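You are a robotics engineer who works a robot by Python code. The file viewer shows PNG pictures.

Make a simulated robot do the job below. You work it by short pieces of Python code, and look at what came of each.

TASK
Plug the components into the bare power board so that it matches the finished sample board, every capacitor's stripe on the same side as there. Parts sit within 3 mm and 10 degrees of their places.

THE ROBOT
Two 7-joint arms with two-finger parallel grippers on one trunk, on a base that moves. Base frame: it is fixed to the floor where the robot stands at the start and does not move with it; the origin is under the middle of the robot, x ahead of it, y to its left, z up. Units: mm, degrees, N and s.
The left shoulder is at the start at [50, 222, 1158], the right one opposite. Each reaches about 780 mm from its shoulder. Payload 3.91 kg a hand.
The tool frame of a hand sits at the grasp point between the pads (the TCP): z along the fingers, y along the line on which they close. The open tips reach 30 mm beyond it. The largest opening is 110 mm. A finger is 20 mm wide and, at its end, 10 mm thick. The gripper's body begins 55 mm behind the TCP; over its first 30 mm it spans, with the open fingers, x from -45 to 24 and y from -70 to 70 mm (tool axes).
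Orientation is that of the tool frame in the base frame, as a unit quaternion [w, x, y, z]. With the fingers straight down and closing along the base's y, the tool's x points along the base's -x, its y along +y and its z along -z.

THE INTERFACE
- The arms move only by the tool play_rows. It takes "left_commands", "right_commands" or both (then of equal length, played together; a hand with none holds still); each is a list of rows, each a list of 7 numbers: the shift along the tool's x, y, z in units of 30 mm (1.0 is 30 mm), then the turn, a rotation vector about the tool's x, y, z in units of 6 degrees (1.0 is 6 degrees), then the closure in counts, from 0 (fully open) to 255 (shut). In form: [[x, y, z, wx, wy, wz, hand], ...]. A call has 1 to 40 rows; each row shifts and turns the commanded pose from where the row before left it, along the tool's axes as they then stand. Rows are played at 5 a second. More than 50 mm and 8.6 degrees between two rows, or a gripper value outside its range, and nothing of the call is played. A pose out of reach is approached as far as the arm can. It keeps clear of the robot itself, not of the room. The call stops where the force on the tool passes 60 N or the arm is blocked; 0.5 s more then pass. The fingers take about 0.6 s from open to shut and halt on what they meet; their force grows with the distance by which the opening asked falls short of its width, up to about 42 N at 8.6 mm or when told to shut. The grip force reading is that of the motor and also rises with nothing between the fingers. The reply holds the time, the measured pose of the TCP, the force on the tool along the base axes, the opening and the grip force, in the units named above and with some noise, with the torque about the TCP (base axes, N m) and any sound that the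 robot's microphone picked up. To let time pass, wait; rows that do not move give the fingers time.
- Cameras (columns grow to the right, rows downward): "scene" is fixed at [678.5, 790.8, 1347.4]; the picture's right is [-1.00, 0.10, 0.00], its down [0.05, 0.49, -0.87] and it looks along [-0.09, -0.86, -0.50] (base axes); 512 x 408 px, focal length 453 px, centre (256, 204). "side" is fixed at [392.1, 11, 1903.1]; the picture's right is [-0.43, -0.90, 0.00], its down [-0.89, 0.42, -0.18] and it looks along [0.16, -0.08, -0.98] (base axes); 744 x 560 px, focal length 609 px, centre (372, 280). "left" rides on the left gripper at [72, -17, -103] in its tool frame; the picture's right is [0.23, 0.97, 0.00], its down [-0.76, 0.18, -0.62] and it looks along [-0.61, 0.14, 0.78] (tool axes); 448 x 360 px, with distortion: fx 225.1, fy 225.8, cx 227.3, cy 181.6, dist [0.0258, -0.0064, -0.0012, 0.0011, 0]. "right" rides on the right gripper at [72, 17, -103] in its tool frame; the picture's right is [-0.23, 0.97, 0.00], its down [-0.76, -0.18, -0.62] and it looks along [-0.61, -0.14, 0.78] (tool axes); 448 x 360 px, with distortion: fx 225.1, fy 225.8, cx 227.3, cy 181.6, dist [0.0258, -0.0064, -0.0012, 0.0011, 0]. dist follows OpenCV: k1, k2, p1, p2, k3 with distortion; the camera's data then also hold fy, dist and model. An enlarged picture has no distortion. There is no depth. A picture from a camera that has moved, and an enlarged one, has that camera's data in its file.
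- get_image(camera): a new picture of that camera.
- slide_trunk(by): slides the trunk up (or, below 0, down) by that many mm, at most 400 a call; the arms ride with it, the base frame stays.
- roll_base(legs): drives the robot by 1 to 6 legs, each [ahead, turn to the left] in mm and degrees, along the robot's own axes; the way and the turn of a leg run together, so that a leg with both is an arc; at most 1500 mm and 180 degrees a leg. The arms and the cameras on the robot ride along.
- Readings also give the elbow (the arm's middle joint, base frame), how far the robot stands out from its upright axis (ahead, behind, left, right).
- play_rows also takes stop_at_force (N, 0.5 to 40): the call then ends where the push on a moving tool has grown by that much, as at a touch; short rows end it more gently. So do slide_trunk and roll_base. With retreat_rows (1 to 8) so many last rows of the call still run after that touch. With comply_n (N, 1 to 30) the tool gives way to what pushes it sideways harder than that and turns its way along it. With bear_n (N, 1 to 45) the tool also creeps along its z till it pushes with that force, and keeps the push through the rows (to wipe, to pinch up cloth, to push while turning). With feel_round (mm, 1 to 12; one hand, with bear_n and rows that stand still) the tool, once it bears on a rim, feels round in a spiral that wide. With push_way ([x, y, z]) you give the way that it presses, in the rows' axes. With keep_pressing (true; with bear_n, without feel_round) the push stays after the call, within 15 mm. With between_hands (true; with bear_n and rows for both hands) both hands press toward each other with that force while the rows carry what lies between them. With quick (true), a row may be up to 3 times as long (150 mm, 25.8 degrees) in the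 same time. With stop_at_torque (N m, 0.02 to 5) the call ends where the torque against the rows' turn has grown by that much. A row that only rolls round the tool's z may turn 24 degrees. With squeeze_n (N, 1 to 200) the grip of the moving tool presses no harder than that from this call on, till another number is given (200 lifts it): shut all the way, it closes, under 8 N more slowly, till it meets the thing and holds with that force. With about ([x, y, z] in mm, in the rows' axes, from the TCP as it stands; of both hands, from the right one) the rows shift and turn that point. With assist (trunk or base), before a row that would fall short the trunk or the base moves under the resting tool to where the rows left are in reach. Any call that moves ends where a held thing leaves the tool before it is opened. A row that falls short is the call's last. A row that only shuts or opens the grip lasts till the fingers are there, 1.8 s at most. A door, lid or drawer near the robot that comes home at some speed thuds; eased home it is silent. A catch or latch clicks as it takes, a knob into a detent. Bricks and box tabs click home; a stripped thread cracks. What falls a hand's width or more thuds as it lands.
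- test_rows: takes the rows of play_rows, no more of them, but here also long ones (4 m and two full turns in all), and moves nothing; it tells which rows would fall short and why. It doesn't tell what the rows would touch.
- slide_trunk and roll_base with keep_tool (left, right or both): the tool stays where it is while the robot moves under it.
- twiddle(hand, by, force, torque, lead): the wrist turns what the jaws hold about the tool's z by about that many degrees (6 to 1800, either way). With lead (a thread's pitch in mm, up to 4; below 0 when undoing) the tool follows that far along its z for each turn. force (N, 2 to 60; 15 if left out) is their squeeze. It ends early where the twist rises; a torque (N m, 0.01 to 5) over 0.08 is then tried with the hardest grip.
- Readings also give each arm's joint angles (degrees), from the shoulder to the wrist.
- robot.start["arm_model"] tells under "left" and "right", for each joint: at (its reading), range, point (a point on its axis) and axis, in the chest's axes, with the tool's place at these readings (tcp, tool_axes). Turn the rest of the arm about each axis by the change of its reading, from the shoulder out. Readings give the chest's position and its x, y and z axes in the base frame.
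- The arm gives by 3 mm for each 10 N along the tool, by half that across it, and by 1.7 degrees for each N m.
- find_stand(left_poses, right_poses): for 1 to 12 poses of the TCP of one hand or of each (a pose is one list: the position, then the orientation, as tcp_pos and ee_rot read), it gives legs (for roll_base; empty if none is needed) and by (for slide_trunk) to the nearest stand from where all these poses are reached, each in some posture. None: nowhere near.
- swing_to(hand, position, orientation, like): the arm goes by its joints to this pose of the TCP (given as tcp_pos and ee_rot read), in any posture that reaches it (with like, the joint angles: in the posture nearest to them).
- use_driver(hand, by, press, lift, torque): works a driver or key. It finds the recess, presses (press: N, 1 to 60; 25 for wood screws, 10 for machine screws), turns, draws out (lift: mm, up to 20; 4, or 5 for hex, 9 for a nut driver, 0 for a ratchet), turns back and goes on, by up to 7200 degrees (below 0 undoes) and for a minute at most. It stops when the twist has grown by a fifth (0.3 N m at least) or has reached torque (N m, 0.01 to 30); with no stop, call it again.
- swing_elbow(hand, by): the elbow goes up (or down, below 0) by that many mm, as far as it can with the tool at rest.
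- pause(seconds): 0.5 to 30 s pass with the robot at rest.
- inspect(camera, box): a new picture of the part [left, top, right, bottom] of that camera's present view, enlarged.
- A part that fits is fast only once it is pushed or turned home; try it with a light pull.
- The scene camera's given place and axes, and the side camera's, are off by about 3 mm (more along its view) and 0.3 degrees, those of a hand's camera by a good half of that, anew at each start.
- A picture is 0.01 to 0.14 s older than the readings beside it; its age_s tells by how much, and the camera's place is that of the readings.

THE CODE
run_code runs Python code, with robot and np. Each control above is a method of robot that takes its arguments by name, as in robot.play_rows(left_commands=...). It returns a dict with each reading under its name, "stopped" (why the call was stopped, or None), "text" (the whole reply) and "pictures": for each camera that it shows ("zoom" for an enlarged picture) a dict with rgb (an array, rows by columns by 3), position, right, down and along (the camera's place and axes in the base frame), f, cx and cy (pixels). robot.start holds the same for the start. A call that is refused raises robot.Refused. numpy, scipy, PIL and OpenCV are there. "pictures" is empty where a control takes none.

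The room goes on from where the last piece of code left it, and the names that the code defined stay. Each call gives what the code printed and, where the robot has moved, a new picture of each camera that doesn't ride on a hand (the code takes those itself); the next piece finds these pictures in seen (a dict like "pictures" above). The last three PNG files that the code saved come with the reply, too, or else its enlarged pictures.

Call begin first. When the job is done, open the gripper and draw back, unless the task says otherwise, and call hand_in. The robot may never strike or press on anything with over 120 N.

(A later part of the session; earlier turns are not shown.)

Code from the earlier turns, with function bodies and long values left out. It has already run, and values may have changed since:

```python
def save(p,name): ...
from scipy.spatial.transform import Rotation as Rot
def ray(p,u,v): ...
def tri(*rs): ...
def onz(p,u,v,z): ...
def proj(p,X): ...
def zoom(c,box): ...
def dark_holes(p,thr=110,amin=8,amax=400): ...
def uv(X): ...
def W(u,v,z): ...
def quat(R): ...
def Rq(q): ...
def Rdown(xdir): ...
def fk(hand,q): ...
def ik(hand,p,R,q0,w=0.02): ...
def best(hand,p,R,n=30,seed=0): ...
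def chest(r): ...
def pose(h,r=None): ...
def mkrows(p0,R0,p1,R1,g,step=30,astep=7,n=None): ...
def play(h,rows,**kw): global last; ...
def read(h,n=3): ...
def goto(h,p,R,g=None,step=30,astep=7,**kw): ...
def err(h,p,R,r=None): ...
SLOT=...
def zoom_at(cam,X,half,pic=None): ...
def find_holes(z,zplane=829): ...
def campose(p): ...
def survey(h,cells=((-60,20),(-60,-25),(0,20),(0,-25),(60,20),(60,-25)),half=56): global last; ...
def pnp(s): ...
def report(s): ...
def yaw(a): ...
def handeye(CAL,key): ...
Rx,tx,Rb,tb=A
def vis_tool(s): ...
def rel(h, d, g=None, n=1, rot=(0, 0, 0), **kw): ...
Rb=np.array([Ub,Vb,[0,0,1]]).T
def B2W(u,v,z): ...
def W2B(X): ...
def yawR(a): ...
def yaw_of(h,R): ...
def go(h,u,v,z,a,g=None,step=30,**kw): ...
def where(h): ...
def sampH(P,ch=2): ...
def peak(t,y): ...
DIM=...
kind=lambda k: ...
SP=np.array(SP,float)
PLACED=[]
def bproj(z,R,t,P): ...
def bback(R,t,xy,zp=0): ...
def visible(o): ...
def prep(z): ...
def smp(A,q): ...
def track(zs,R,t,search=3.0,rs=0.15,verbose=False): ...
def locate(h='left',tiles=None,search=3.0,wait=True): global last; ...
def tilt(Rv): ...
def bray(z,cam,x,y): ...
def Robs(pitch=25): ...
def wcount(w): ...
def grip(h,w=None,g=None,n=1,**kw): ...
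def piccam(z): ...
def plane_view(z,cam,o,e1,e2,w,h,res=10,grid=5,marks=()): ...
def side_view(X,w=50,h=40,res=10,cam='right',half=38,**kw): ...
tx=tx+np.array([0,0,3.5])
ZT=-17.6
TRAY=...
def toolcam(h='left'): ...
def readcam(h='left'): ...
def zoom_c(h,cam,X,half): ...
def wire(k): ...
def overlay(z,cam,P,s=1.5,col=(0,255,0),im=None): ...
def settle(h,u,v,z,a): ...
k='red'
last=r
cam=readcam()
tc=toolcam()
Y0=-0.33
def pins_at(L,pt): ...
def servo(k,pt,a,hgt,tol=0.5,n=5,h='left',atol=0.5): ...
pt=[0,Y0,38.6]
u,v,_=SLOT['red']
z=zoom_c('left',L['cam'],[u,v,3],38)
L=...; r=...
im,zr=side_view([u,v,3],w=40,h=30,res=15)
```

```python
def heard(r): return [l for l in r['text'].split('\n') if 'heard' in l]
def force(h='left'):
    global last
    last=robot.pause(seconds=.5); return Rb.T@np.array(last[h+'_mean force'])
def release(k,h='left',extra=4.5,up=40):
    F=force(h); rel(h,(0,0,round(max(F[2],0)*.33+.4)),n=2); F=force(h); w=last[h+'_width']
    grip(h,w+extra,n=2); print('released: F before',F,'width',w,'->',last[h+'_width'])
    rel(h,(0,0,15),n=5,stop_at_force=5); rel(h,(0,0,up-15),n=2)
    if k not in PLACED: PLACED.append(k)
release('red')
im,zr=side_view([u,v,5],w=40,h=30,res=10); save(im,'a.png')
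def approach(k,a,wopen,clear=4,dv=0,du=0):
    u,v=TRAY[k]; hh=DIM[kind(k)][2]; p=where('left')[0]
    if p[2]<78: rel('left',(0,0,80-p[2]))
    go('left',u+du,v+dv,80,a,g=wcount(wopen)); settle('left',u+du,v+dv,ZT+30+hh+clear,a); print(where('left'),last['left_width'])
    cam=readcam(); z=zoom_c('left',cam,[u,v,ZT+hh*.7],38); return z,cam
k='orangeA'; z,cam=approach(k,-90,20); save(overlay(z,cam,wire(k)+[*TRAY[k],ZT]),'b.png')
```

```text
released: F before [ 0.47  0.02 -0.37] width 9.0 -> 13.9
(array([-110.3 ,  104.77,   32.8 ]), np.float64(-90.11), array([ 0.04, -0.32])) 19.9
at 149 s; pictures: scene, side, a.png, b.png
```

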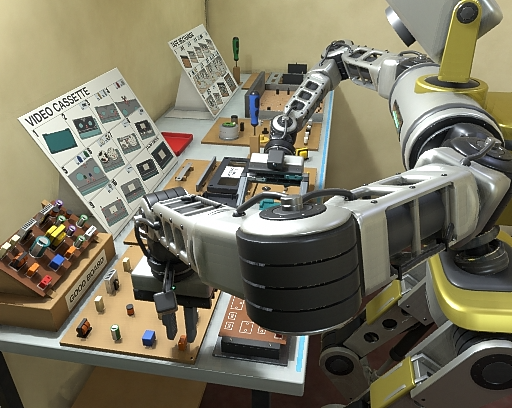

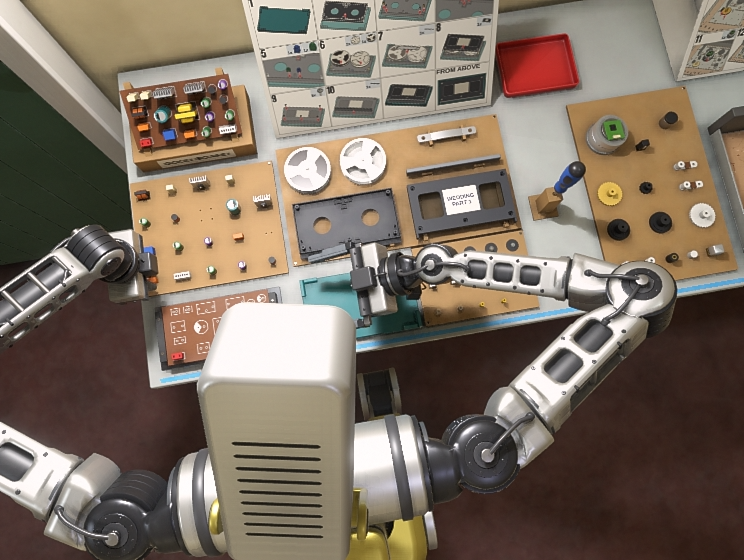

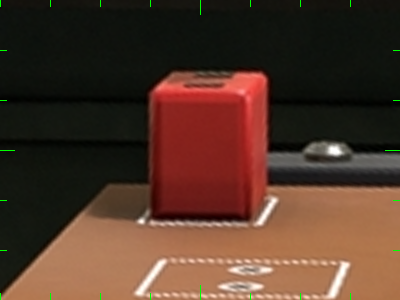

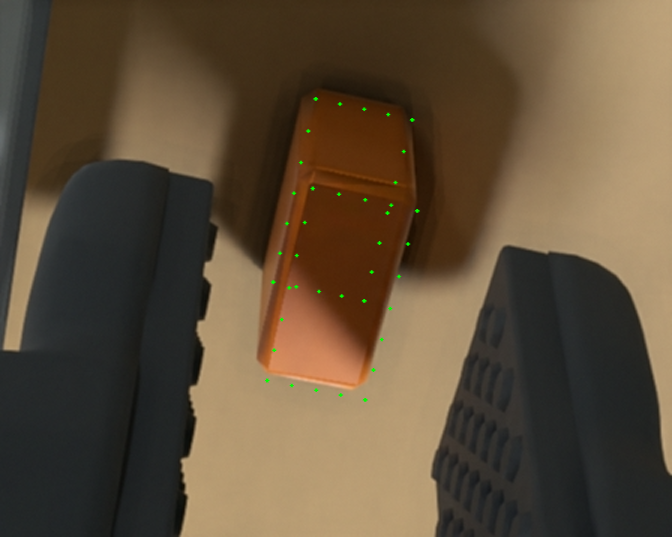

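```python
def take(k,tip,d=(0,0),sq=30):
    # lower until the fingertips are 'tip' mm above the tray, close, lift
    p=where('left')[0]; r=rel('left',(d[0],d[1],0)) if any(d) else None
    p=(p+where('left')[0])/2; dz=ZT+30+tip-p[2]
    r=rel('left',(0,0,round(dz)),n=4,stop_at_force=5)
    if r['stopped']: return False
    grip('left',g=255,squeeze_n=sq); F=force(); print('gripped',last['left_width'],last['left_grip_force'],F,where('left')[0])
    r=rel('left',(0,0,10),n=4,stop_at_force=12); print('lift',r['left_wrist_force'],heard(r))
    rel('left',(0,0,max(30,95-where('left')[0][2])),n=3); return True
def inhand(k,tip,zins=26,yw=0,uins=100,x=0,rot90=False):
    go('left',uins,0,95,0); go('left',uins,0,zins+30+tip+6,0); force(); p=where('left')[0]
    im,zr=side_view(p+[0,0,-30-tip/2],w=40,h=max(30,tip+18),res=15)
    Wp=wire(k)*[1,1,-1]
    if rot90: Wp=Wp[:,[1,0,2]]
    tc=toolcam(); z=zoom_c('left',tc,[0,0,30+tip-DIM[kind(k)][2]*.6],38); im2=overlay(z,tc,Wp+[x,Y0,30+tip])
    Hh=max(im.shape[0],im2.shape[0]); pad=lambda a:np.pad(a,((0,Hh-a.shape[0]),(0,0),(0,0)))
    save(np.hstack([pad(im),pad(im2)]),'hand.png'); print('width',last['left_width']); return im
if take('orangeA',4,d=(-.7,0)): inhand('orangeA',4)
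```

```text
gripped 7.8 34.1 [-0.2   0.09 -0.05] [-110.29  104.36   13.8 ]
lift [-0.5, 0.3, 0.2] []
width 7.8
at 158 s; pictures: scene, side, hand.png
```

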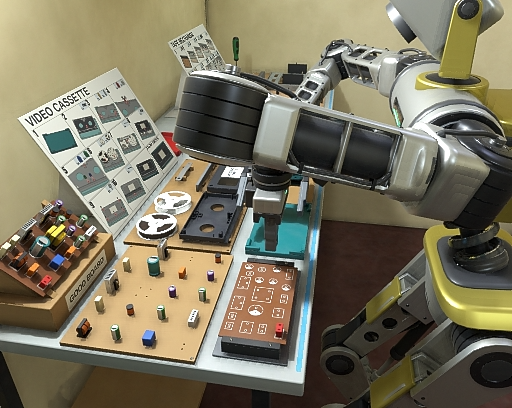

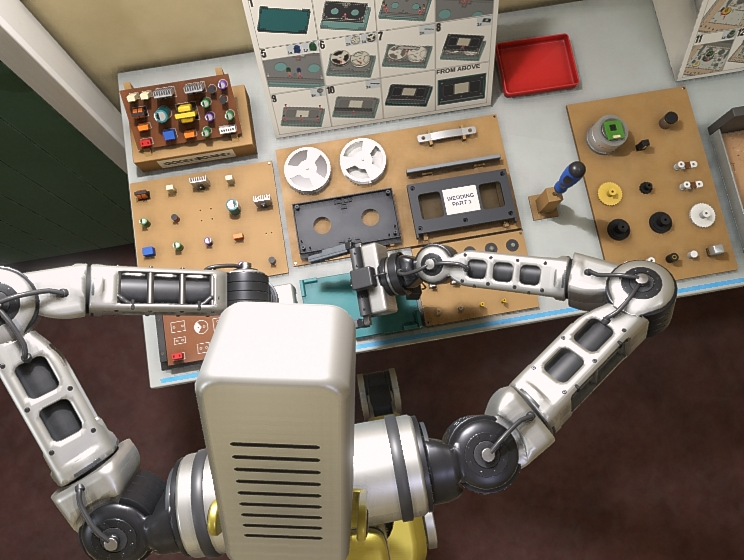

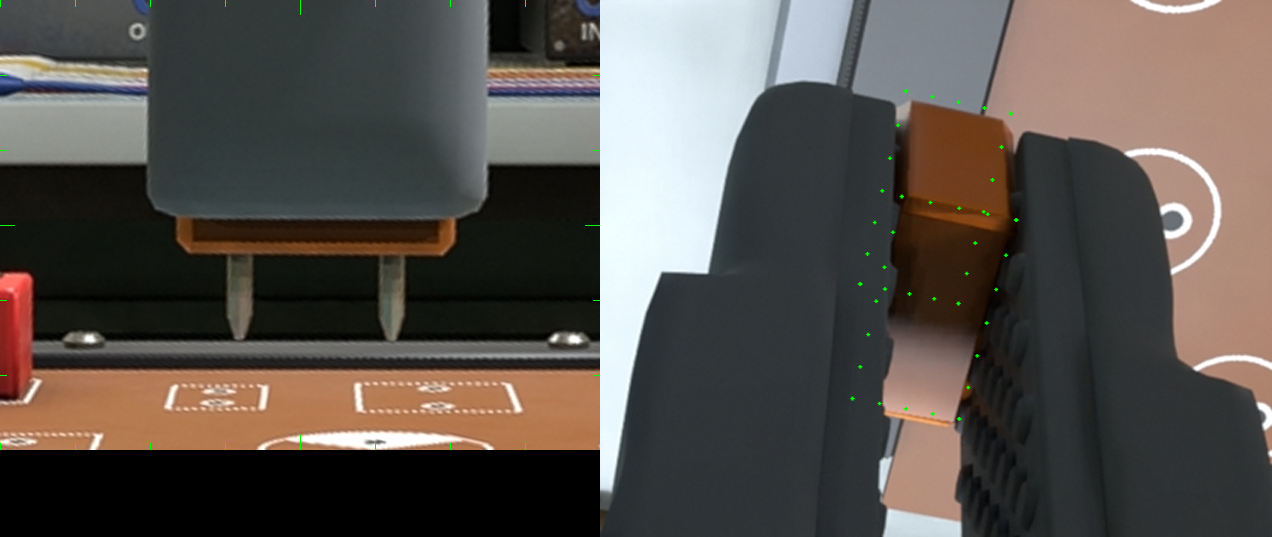

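```python
def hover(k,pt,a,h='left',zs=None):
    u,v,_=SLOT[k]; Rr=Rb.T@yawR(a); off=Rr@np.array(pt,float); zs=zs or pt[2]+42
    p=where(h)[0]
    if p[2]<zs-2: rel(h,(0,0,zs-p[2]))
    go(h,u-off[0],v-off[1],zs,a); L=servo(k,pt,a,zs-pt[2],n=2,h=h,tol=1.0)
    e=np.array([u,v,5])-pins_at(L,pt)
    r=rel(h,(0,0,round(e[2])),n=6,stop_at_force=4)
    if r['stopped']: return None
    return servo(k,pt,a,1.5,h=h)
def push(k,pt,h='left',fmax=22):
    u,v,_=SLOT[k]; snd=[]
    r=rel(h,(0,0,-4),n=4); snd+=heard(r); L=locate(h); F=Rb.T@np.array(last[h+'_mean force']); d=pins_at(L,pt)-[u,v,0]; print('entry',d,F)
    if d[2]>-.7 and F[2]>5: print('NOT ENTERED'); rel(h,(0,0,4),n=2); return False
    for i in range(12):
        r=rel(h,(0,0,-1)); snd+=heard(r); F=force(h); snd+=heard(last)
        if F[2]>fmax or (snd and F[2]>11): break
    L=locate(h); d=pins_at(L,pt)-[u,v,0]; print('end',i,d,F,snd,tilt(L['R'])); return bool(snd) and d[2]<-5.3
def check(k,name='seat.png'):
    u,v,_=SLOT[k]; hh=DIM[kind(k)][2]
    im,zr=side_view([u,v,hh/2-2],w=50,h=44,res=9); L=locate(); z=zoom_c('left',L['cam'],[u,v,hh/2],45); im2=overlay(z,L['cam'],wire(k)+[u,v,0],s=1.1)
    Hh=max(im.shape[0],im2.shape[0]); pad=lambda a:np.pad(a,((0,Hh-a.shape[0]),(0,0),(0,0)))
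    save(np.hstack([pad(im),pad(im2)]),name)
def place(k,pt,a,**kw):
    if hover(k,pt,a) is None: return False
    if not push(k,pt): return False
    release(k,**kw); check(k); return True
print(place('orange1',[.17,Y0,38.8],-90))
```

```text
err [-0.58 -1.79 -0.17] rot [ 0.2  -0.1  -0.14] {'n': 452, 'of': 452, 'mad': 0.023} F [0.27, 0.25, 0.25]
  err [ 0.03  0.33 -0.18] rot [ 0.2  -0.11 -0.14] {'n': 439, 'of': 439, 'mad': 0.023} F [-0.06, 0.09, -0.2]
  err [ 0.88  0.66 -4.36] rot [ 0.14 -0.06 -0.16] {'n': 278, 'of': 278, 'mad': 0.033} F [0.03, 0.34, -0.14]
  err [-0.28  0.27  0.05] rot [ 0.15 -0.06 -0.16] {'n': 269, 'of': 269, 'mad': 0.034} F [0.14, 0.12, 0.44]
entry [ 0.37  0.3  -1.37] [-0.08 -0.09  3.41]
end 8 [ 0.23  0.3  -6.37] [-2.67  0.99 13.2 ] ['heard: snap'] [  0.21   0.1  -89.86]
released: F before [ 0.2  -0.26 -0.27] width 7.8 -> 12.8
True
at 181 s; pictures: scene, side, seat.png
```

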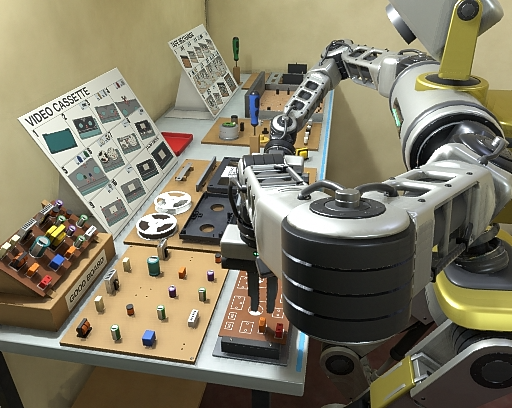

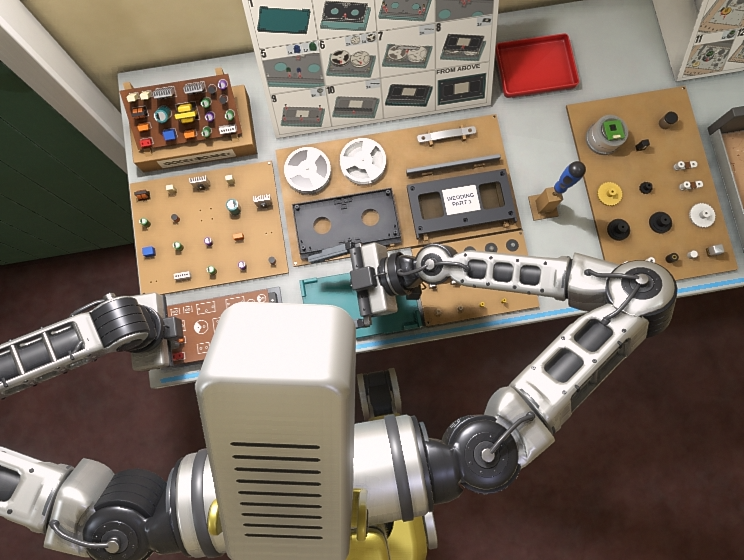

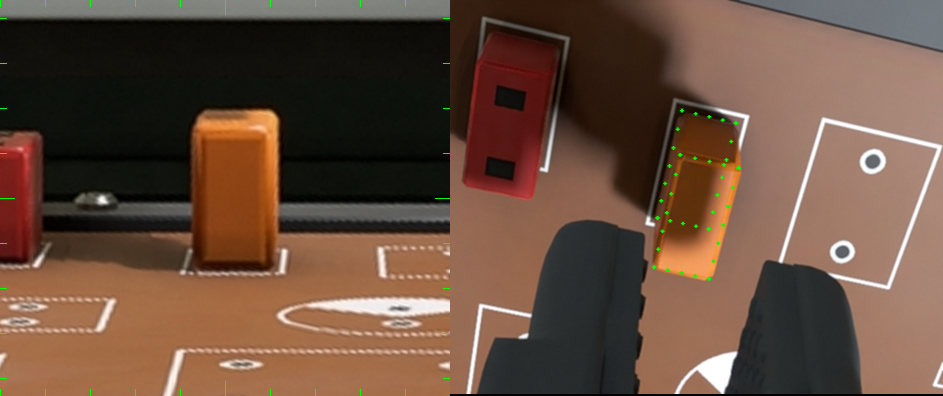

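```python
k='choke'; z,cam=approach(k,0,32); save(overlay(z,cam,wire(k)+[*TRAY[k],ZT]),'b.png')
im,zr=side_view([-110,270,ZT+10],w=50,h=40,res=10,cam='scene',half=40); save(im,'a.png')
```

```text
(array([-109.78,  269.18,   37.7 ]), np.float64(0.12), array([0., 0.])) 31.7
at 186 s; pictures: scene, side, b.png, a.png
```

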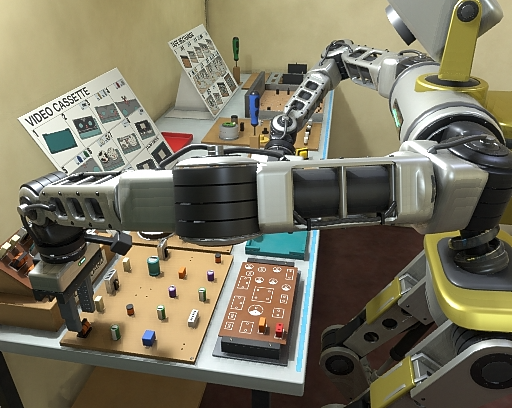

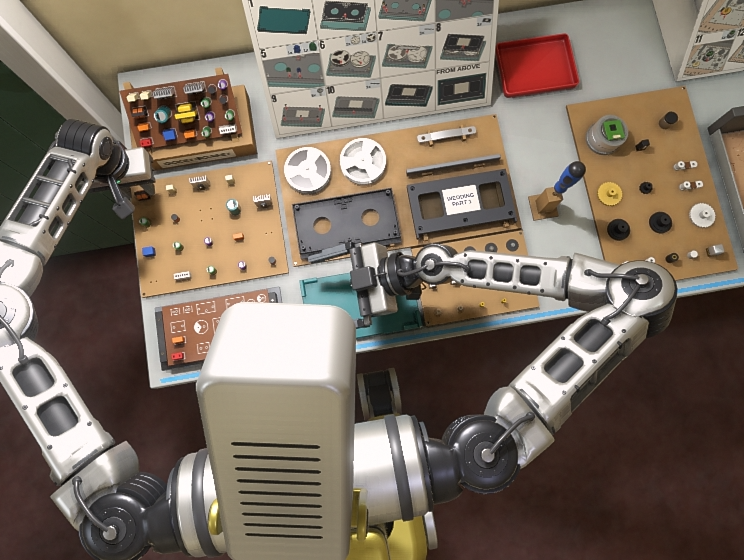

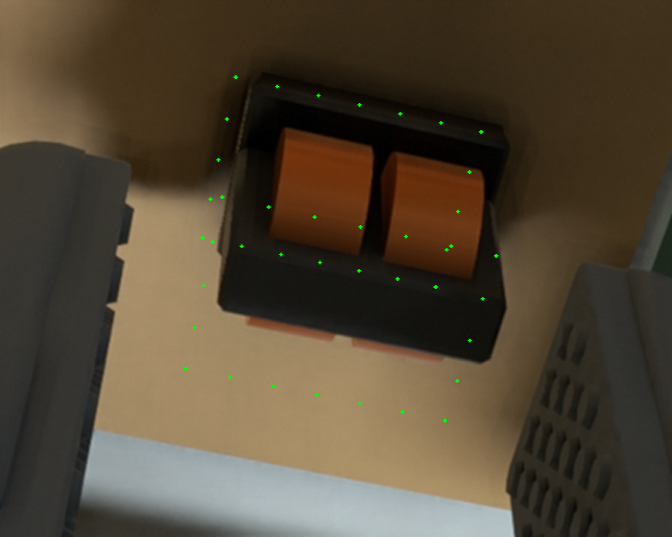

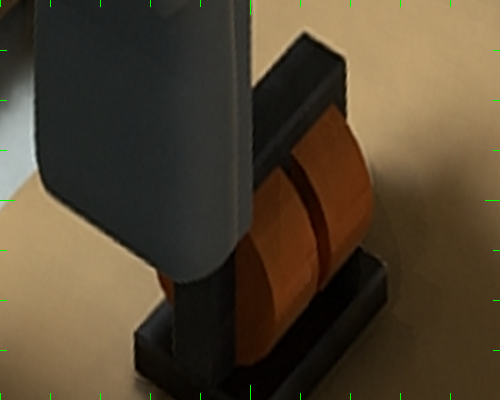

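```python
def corr(k,z,cam,dx,dy,zf=0):
    X=np.array([*TRAY[k],ZT+zf]); q=bproj(z,*cam,X)+np.array([dx,dy])/1.5
    Xn=bback(*cam,((q-[z['cx'],z['cy']])/z['f'])[None],ZT+zf)[0]
    Rv=cam[0].T@Rx.T; pv=-cam[0].T@cam[1]-Rv@tx; d=(Xn-(pv+Rv@[0,Y0,35]))[:2]; print('corr',d); return d
if take('choke',6,d=corr('choke',z,cam,22,-8)): inhand('choke',6,rot90=True)
```

```text
corr [-2.21 -0.33]
gripped 21.4 28.3 [ 0.28  0.24 -0.24] [-110.25  267.9    18.2 ]
lift [-0.4, 0.2, -0.3] []
width 21.4
at 196 s; pictures: scene, side, hand.png
```

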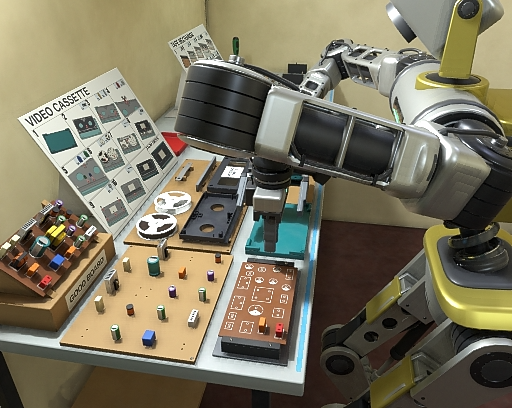

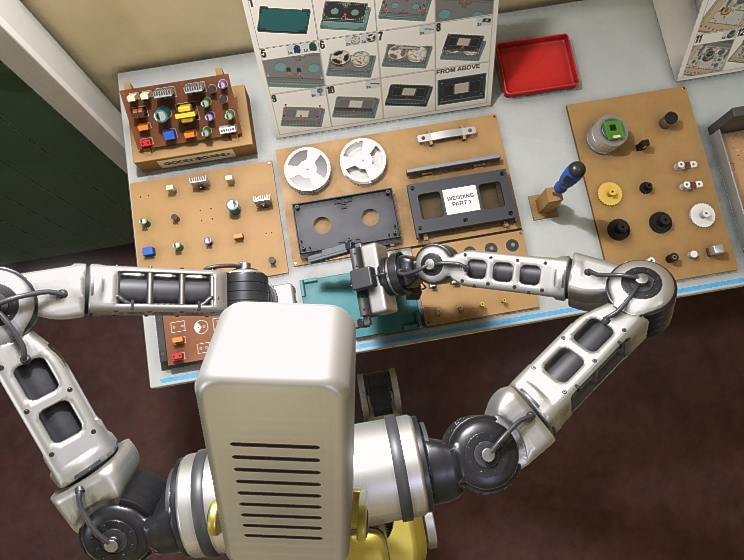

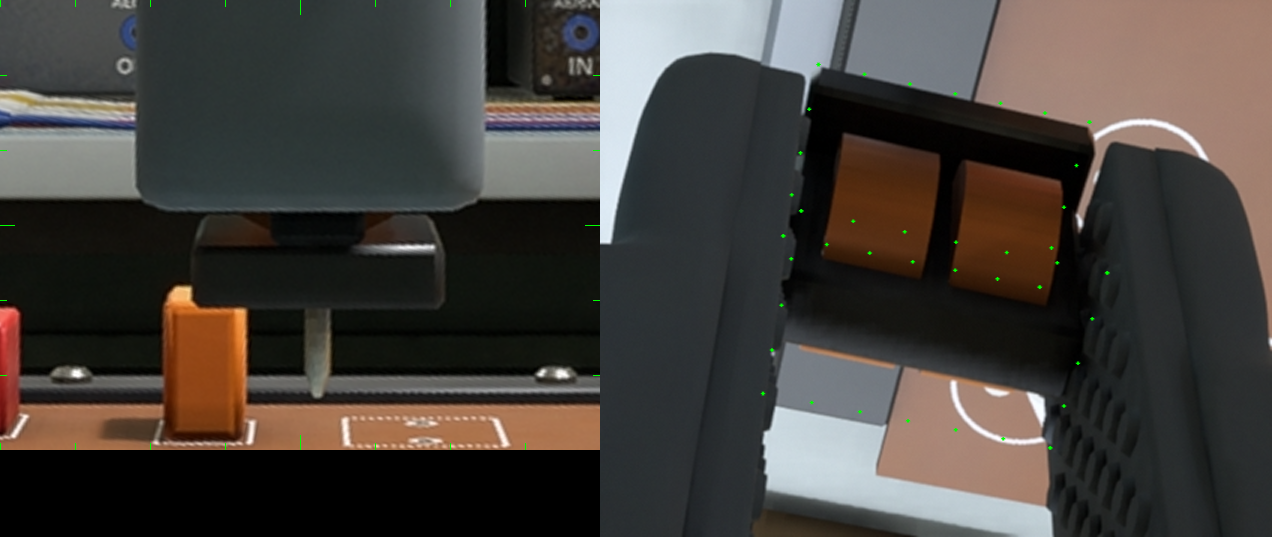

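```python
ok=place('choke',[-.42,Y0,42.3],0); print(ok)
if ok:
    k='creamA'; z,cam=approach(k,-90,20); save(overlay(z,cam,wire(k)+[*TRAY[k],ZT]),'b.png')
```

```text
err [ 0.13 -0.11  1.82] rot [0.54 0.39 0.43] {'n': 874, 'of': 874, 'mad': 0.035} F [0.37, 0.02, 0.11]
  err [ 0.34 -0.37 -0.27] rot [-0.27 -0.06 -0.15] {'n': 883, 'of': 883, 'mad': 0.037} F [0.16, 0.37, 0.08]
  err [ 0.05 -0.16 -4.27] rot [-0.17 -0.15 -0.15] {'n': 628, 'of': 628, 'mad': 0.018} F [-0.07, -0.11, -0.1]
  err [ 0.04 -0.1  -0.21] rot [-0.15 -0.16 -0.15] {'n': 592, 'of': 592, 'mad': 0.019} F [0.38, 0.4, -0.11]
entry [-0.25 -0.12 -1.17] [ 0.45 -2.69  3.45]
end 8 [-0.07 -0.1  -6.04] [-2.05 -4.43 13.41] ['heard: snap'] [0.07 0.19 0.18]
released: F before [ 0.39 -3.08  0.16] width 20.8 -> 24.8
True
(array([-54.08, 270.48,  40.7 ]), np.float64(-89.69), array([-0.3 ,  0.37])) 19.9
at 222 s; pictures: scene, side, seat.png, b.png
```

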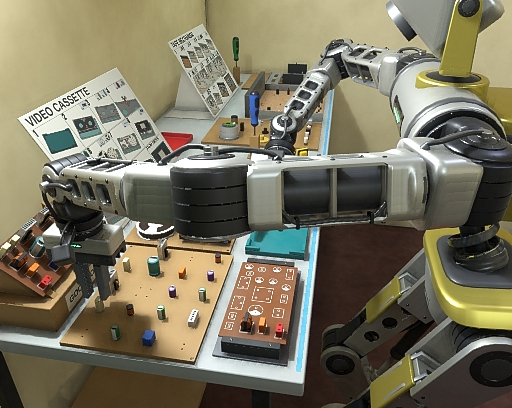

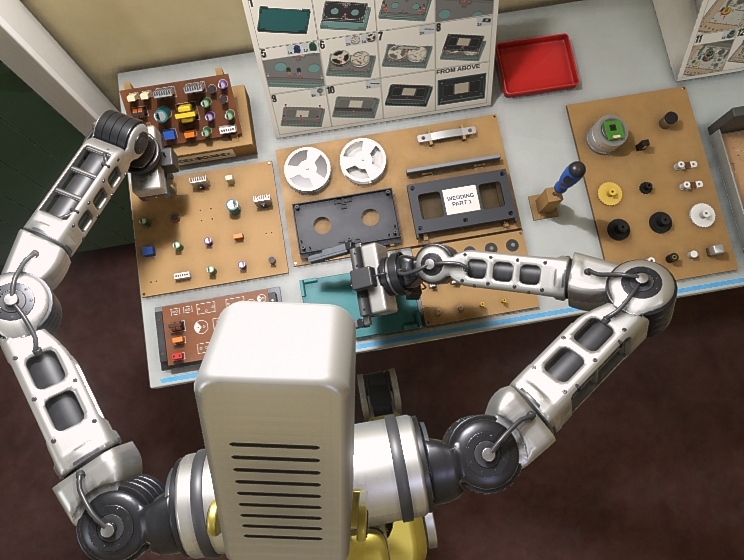

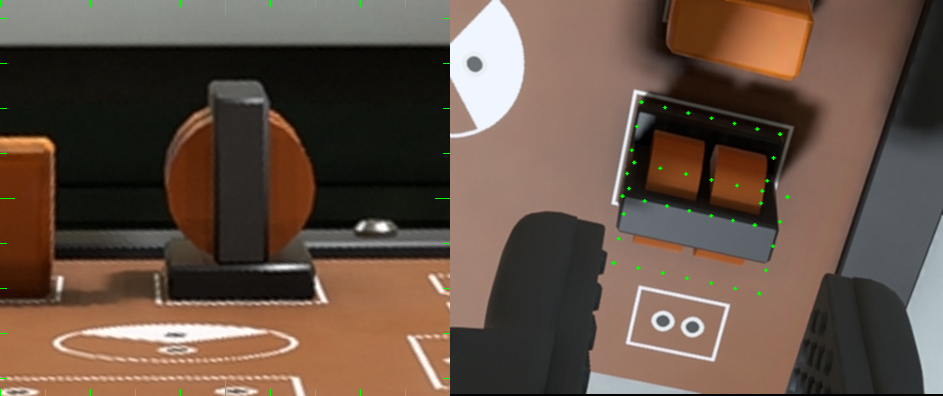

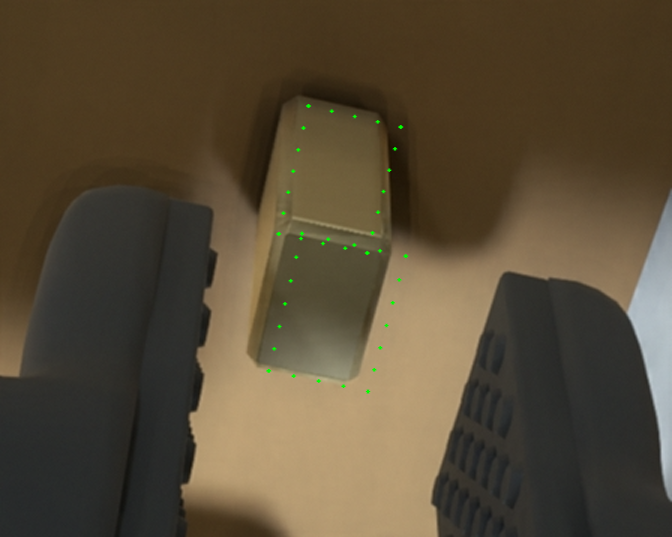

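```python
if take('creamA',10,d=corr('creamA',z,cam,-14,-10)): inhand('creamA',10,zins=32)
```

```text
corr [-1.31 -1.35]
gripped 7.8 28.8 [-0.1   0.15 -0.14] [-55.2  269.64  23.7 ]
lift [-0.4, 0.1, -1.4] []
width 7.8
at 232 s; pictures: scene, side, hand.png
```

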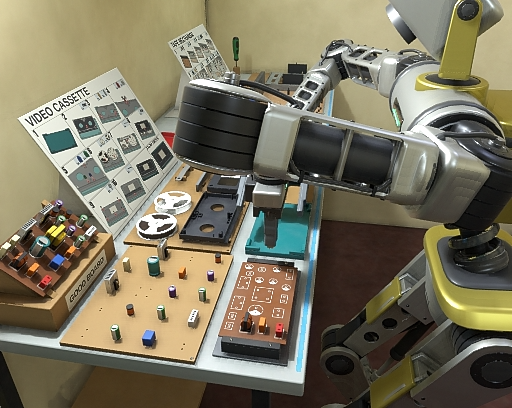

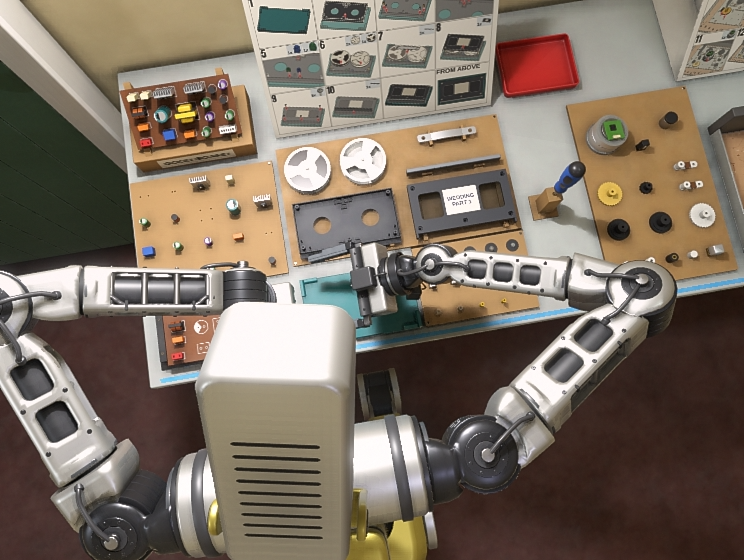

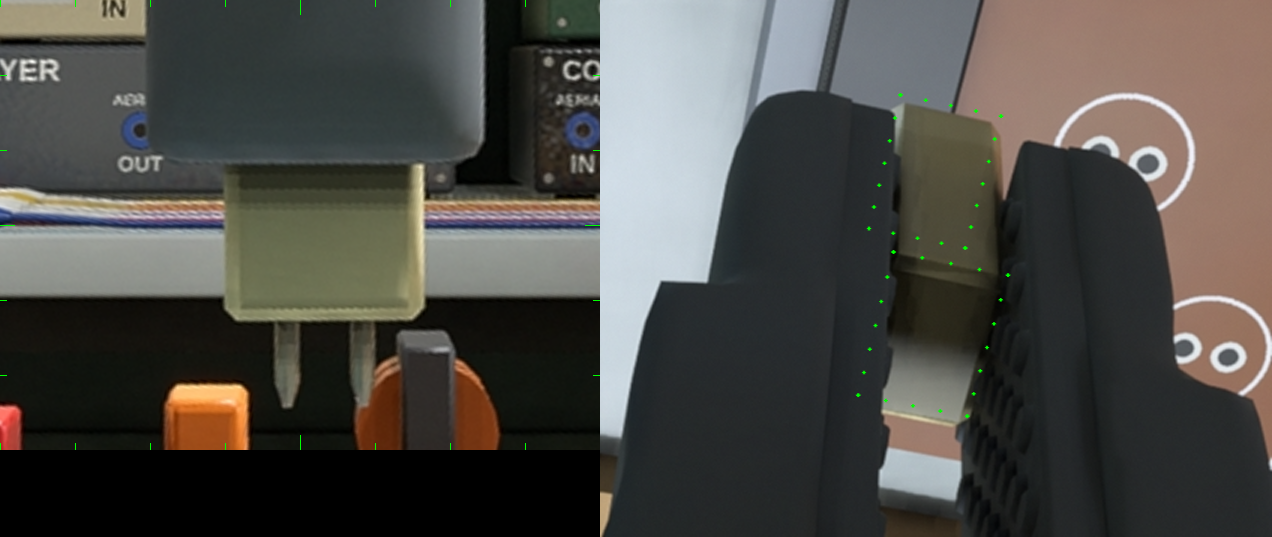

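```python
ok=place('cream1',[-.57,Y0,46.4],-90); print(ok)
if ok:
    k='creamB'; z,cam=approach(k,-90,20); save(overlay(z,cam,wire(k)+[*TRAY[k],ZT]),'b.png')
```

```text
err [-0.5  -2.34  1.22] rot [-0.16  0.15  0.06] {'n': 500, 'of': 500, 'mad': 0.025} F [0.12, -0.07, -0.07]
  err [-0.08  0.49 -0.19] rot [-0.14  0.15  0.03] {'n': 489, 'of': 490, 'mad': 0.027} F [0.27, -0.23, -0.3]
  err [-0.25  0.75 -3.52] rot [-0.14  0.12  0.05] {'n': 307, 'of': 307, 'mad': 0.024} F [0.13, 0.05, 0.36]
  err [-0.06 -0.2   0.45] rot [-0.16  0.13  0.03] {'n': 271, 'of': 272, 'mad': 0.027} F [-0.23, 0.42, 0.36]
entry [ 0.26  0.21 -1.25] [-0.42 -0.62  4.11]
end 7 [ 0.08  0.26 -6.25] [-2.05 -1.79 12.8 ] ['heard: snap'] [  0.3    0.04 -90.03]
released: F before [-0.15  0.25  0.11] width 7.8 -> 11.9
True
(array([ 55.09, 269.21,  39.9 ]), np.float64(-90.11), array([ 0.09, -0.07])) 19.7
at 258 s; pictures: scene, side, seat.png, b.png
```

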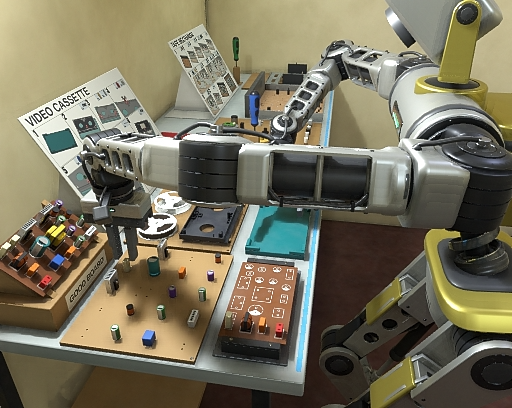

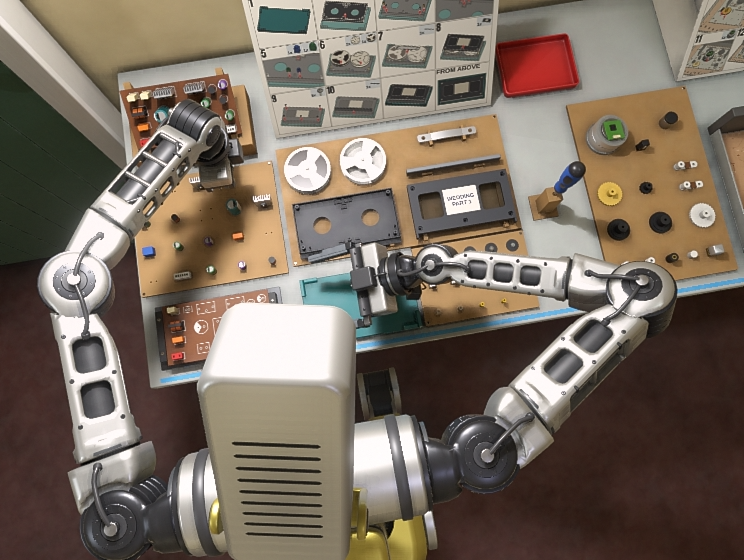

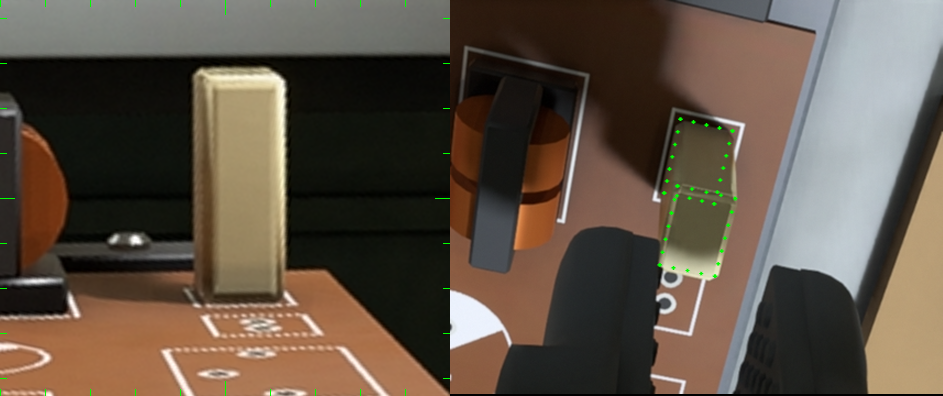

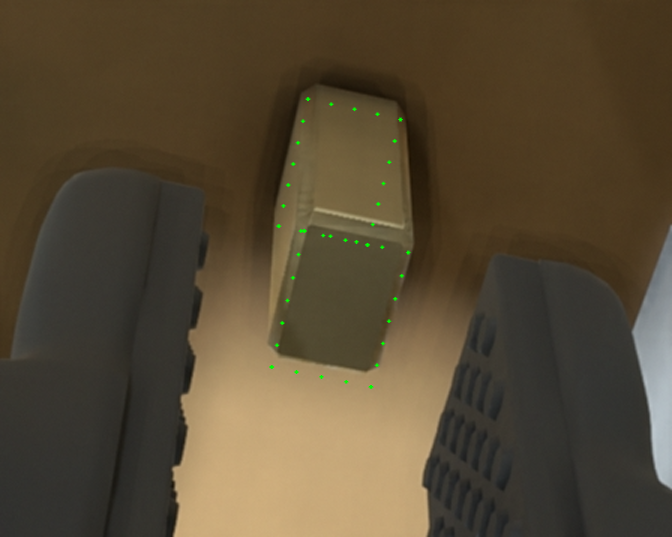

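```python
if take('creamB',10,d=corr('creamB',z,cam,3,-13)): inhand('creamB',10,zins=38)
```

```text
corr [-1.36  1.04]
gripped 7.8 32.1 [-0.16  0.16  0.11] [ 53.35 270.58  22.6 ]
lift [-0.6, -0.5, 1.0] []
width 7.8
at 267 s; pictures: scene, side, hand.png
```

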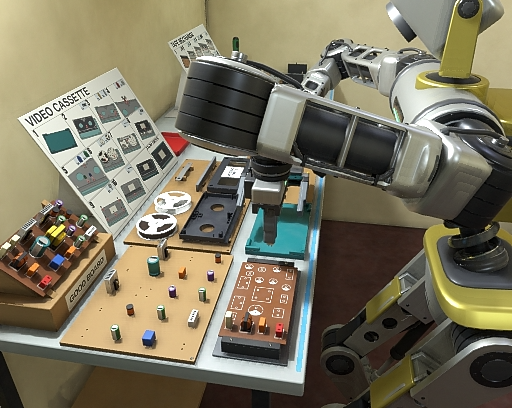

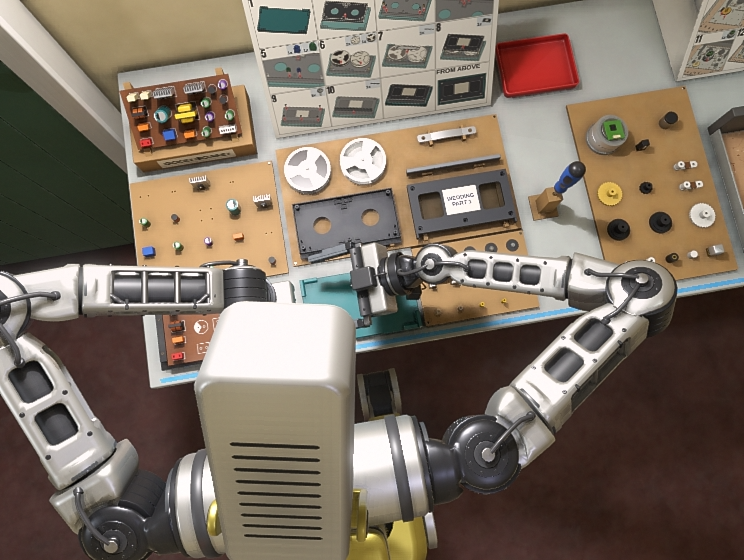

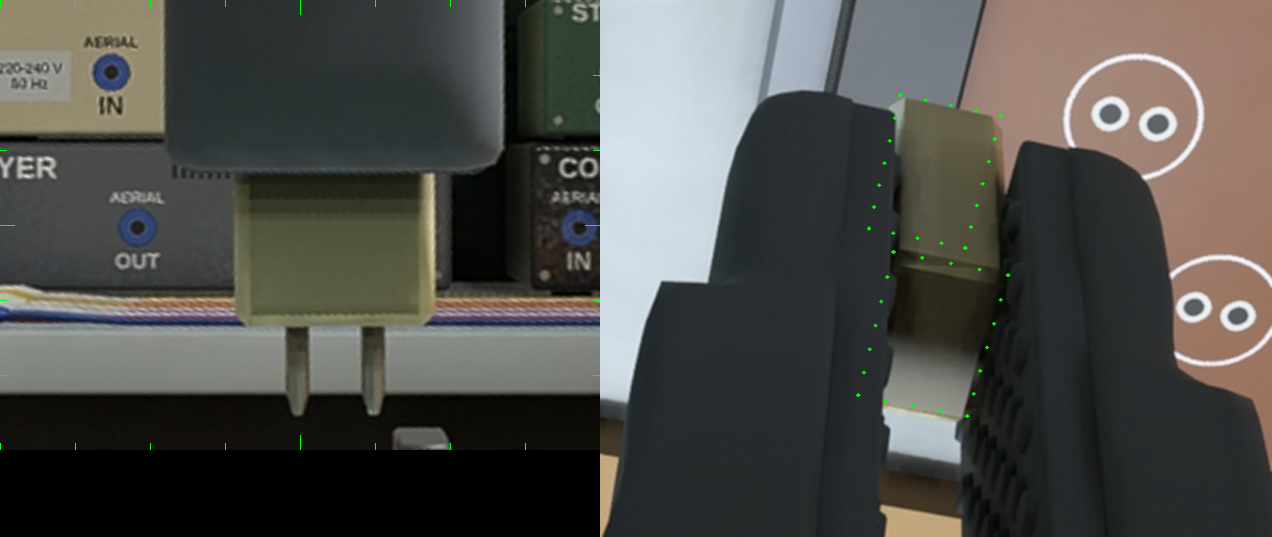

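```python
def nxt(kk,a,w,**kw):
    global k,z,cam
    k=kk; z,cam=approach(k,a,w,**kw); save(overlay(z,cam,wire(k)+[*TRAY[k],ZT]),'b.png')
ok=place('cream2',[-.05,Y0,46.3],-90); print(ok)
if ok: nxt('blue',-90,26)
```

```text
err [-1.12 -0.79  1.13] rot [ 0.17  0.48 -0.15] {'n': 556, 'of': 556, 'mad': 0.025} F [-0.23, -0.22, -0.14]
  err [-0.13 -0.58  0.09] rot [ 0.16  0.49 -0.18] {'n': 550, 'of': 550, 'mad': 0.024} F [0.0, 0.06, -0.06]
  err [ 0.18 -0.35 -3.39] rot [ 0.22  0.47 -0.16] {'n': 426, 'of': 426, 'mad': 0.028} F [0.05, 0.18, -0.13]
  err [ 0.15 -0.35 -0.39] rot [ 0.21  0.47 -0.16] {'n': 414, 'of': 415, 'mad': 0.03} F [0.16, -0.17, 0.08]
entry [ 0.04  0.22 -1.67] [-0.6   0.08  3.1 ]
end 8 [ 0.25  0.25 -6.52] [-1.8  -2.15 12.93] ['heard: snap'] [ -0.07  -0.3  -89.84]
released: F before [ 0.11 -0.23 -0.08] width 7.8 -> 11.8
True
(array([-110.32,  160.01,   34.  ]), np.float64(-90.43), array([-0.25,  0.05])) 25.6
at 293 s; pictures: scene, side, seat.png, b.png
```

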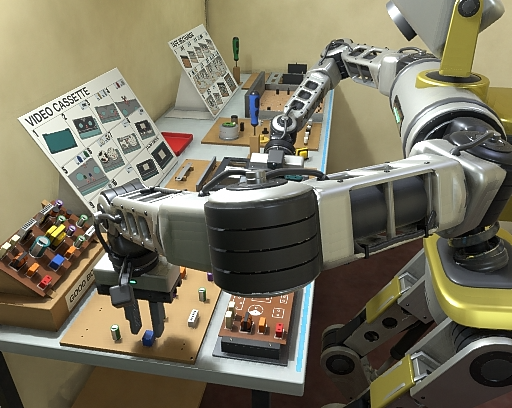

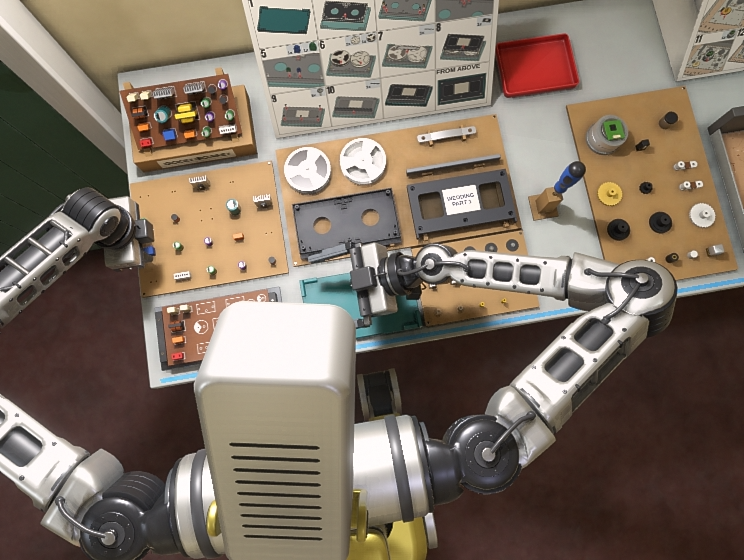

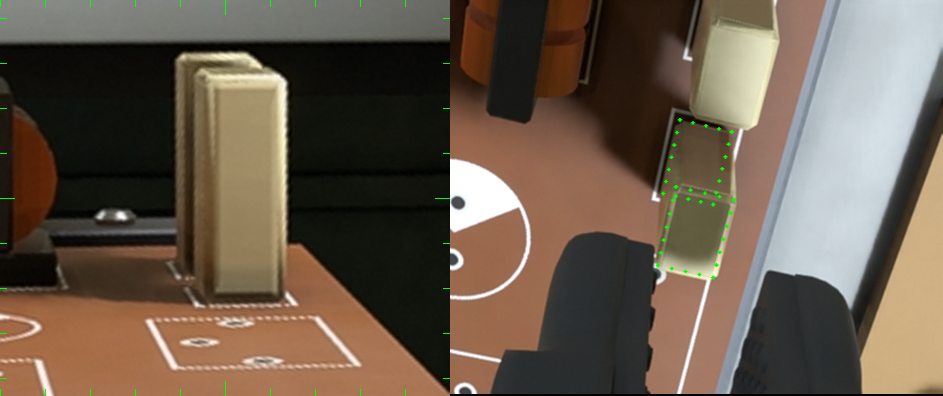

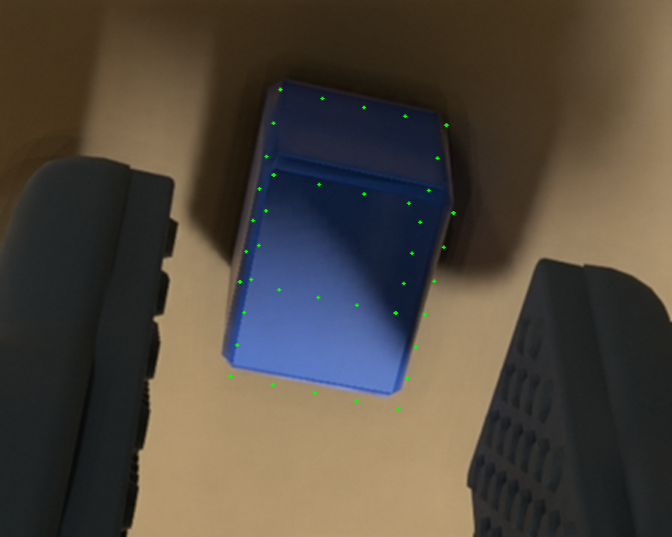

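```python
if take(k,5,d=corr(k,z,cam,-3,-11)): inhand(k,5,zins=38)
```

```text
corr [-0.58  0.01]
gripped 14.2 24.3 [-0.15 -0.19 -0.02] [-109.96  159.48   17.5 ]
lift [0.1, -0.7, -0.4] []
width 14.2
at 302 s; pictures: scene, side, hand.png
```

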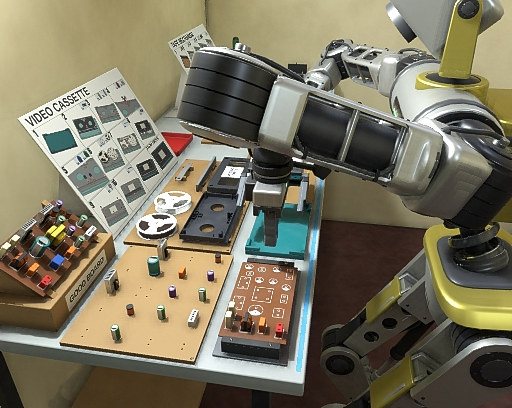

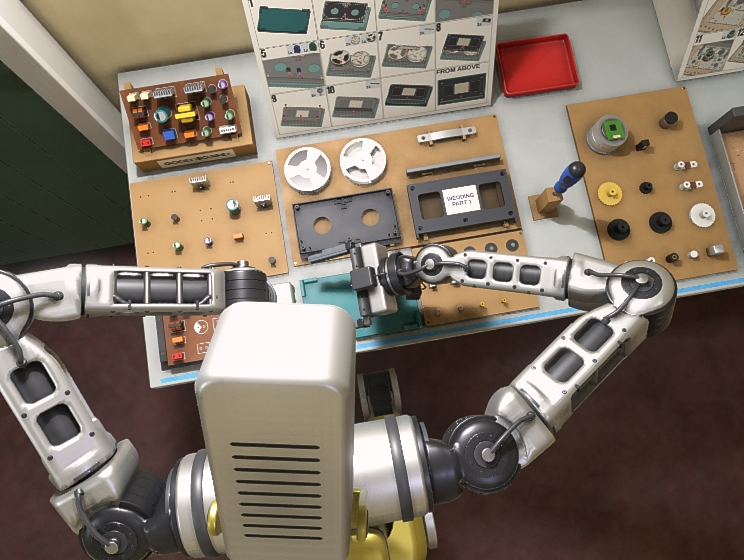

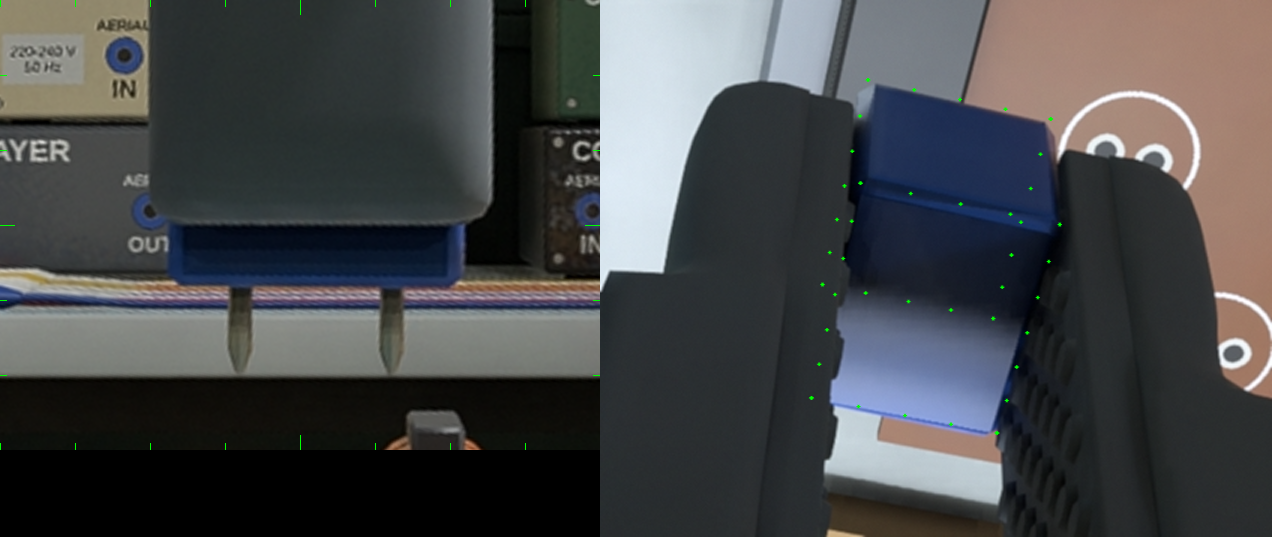

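```python
ok=place('blue',[.36,Y0,40.2],-90); print(ok)
if ok: nxt('teal',-180,33)
```

```text
err [ 0.45 -1.02  1.85] rot [-0.12 -0.15 -0.25] {'n': 471, 'of': 471, 'mad': 0.031} F [0.38, 0.33, -0.23]
  err [ 0.25 -0.04 -0.13] rot [-0.12 -0.15 -0.28] {'n': 472, 'of': 472, 'mad': 0.032} F [-0.29, 0.13, 0.16]
  err [ 0.7  -0.14 -3.36] rot [-0.04 -0.1  -0.26] {'n': 315, 'of': 315, 'mad': 0.025} F [-0.08, 0.16, -0.08]
  err [-0.89 -0.46 -0.18] rot [-0.05 -0.11 -0.27] {'n': 317, 'of': 317, 'mad': 0.022} F [0.2, 0.19, -0.19]
  err [ 0.13 -0.3  -0.18] rot [-0.05 -0.12 -0.27] {'n': 317, 'of': 317, 'mad': 0.023} F [-0.1, 0.09, -0.14]
entry [ 0.02  0.28 -1.2 ] [-0.41  0.48  4.32]
end 7 [ 0.01  0.31 -6.01] [-2.1  -0.78 11.19] ['heard: snap'] [  0.19   0.23 -89.74]
released: F before [-0.15  0.04 -0.39] width 14.2 -> 19.0
True
(array([ 55.5 , 214.09,  50.  ]), np.float64(-180.1), array([0.08, 0.24])) 32.9
at 329 s; pictures: scene, side, seat.png, b.png
```

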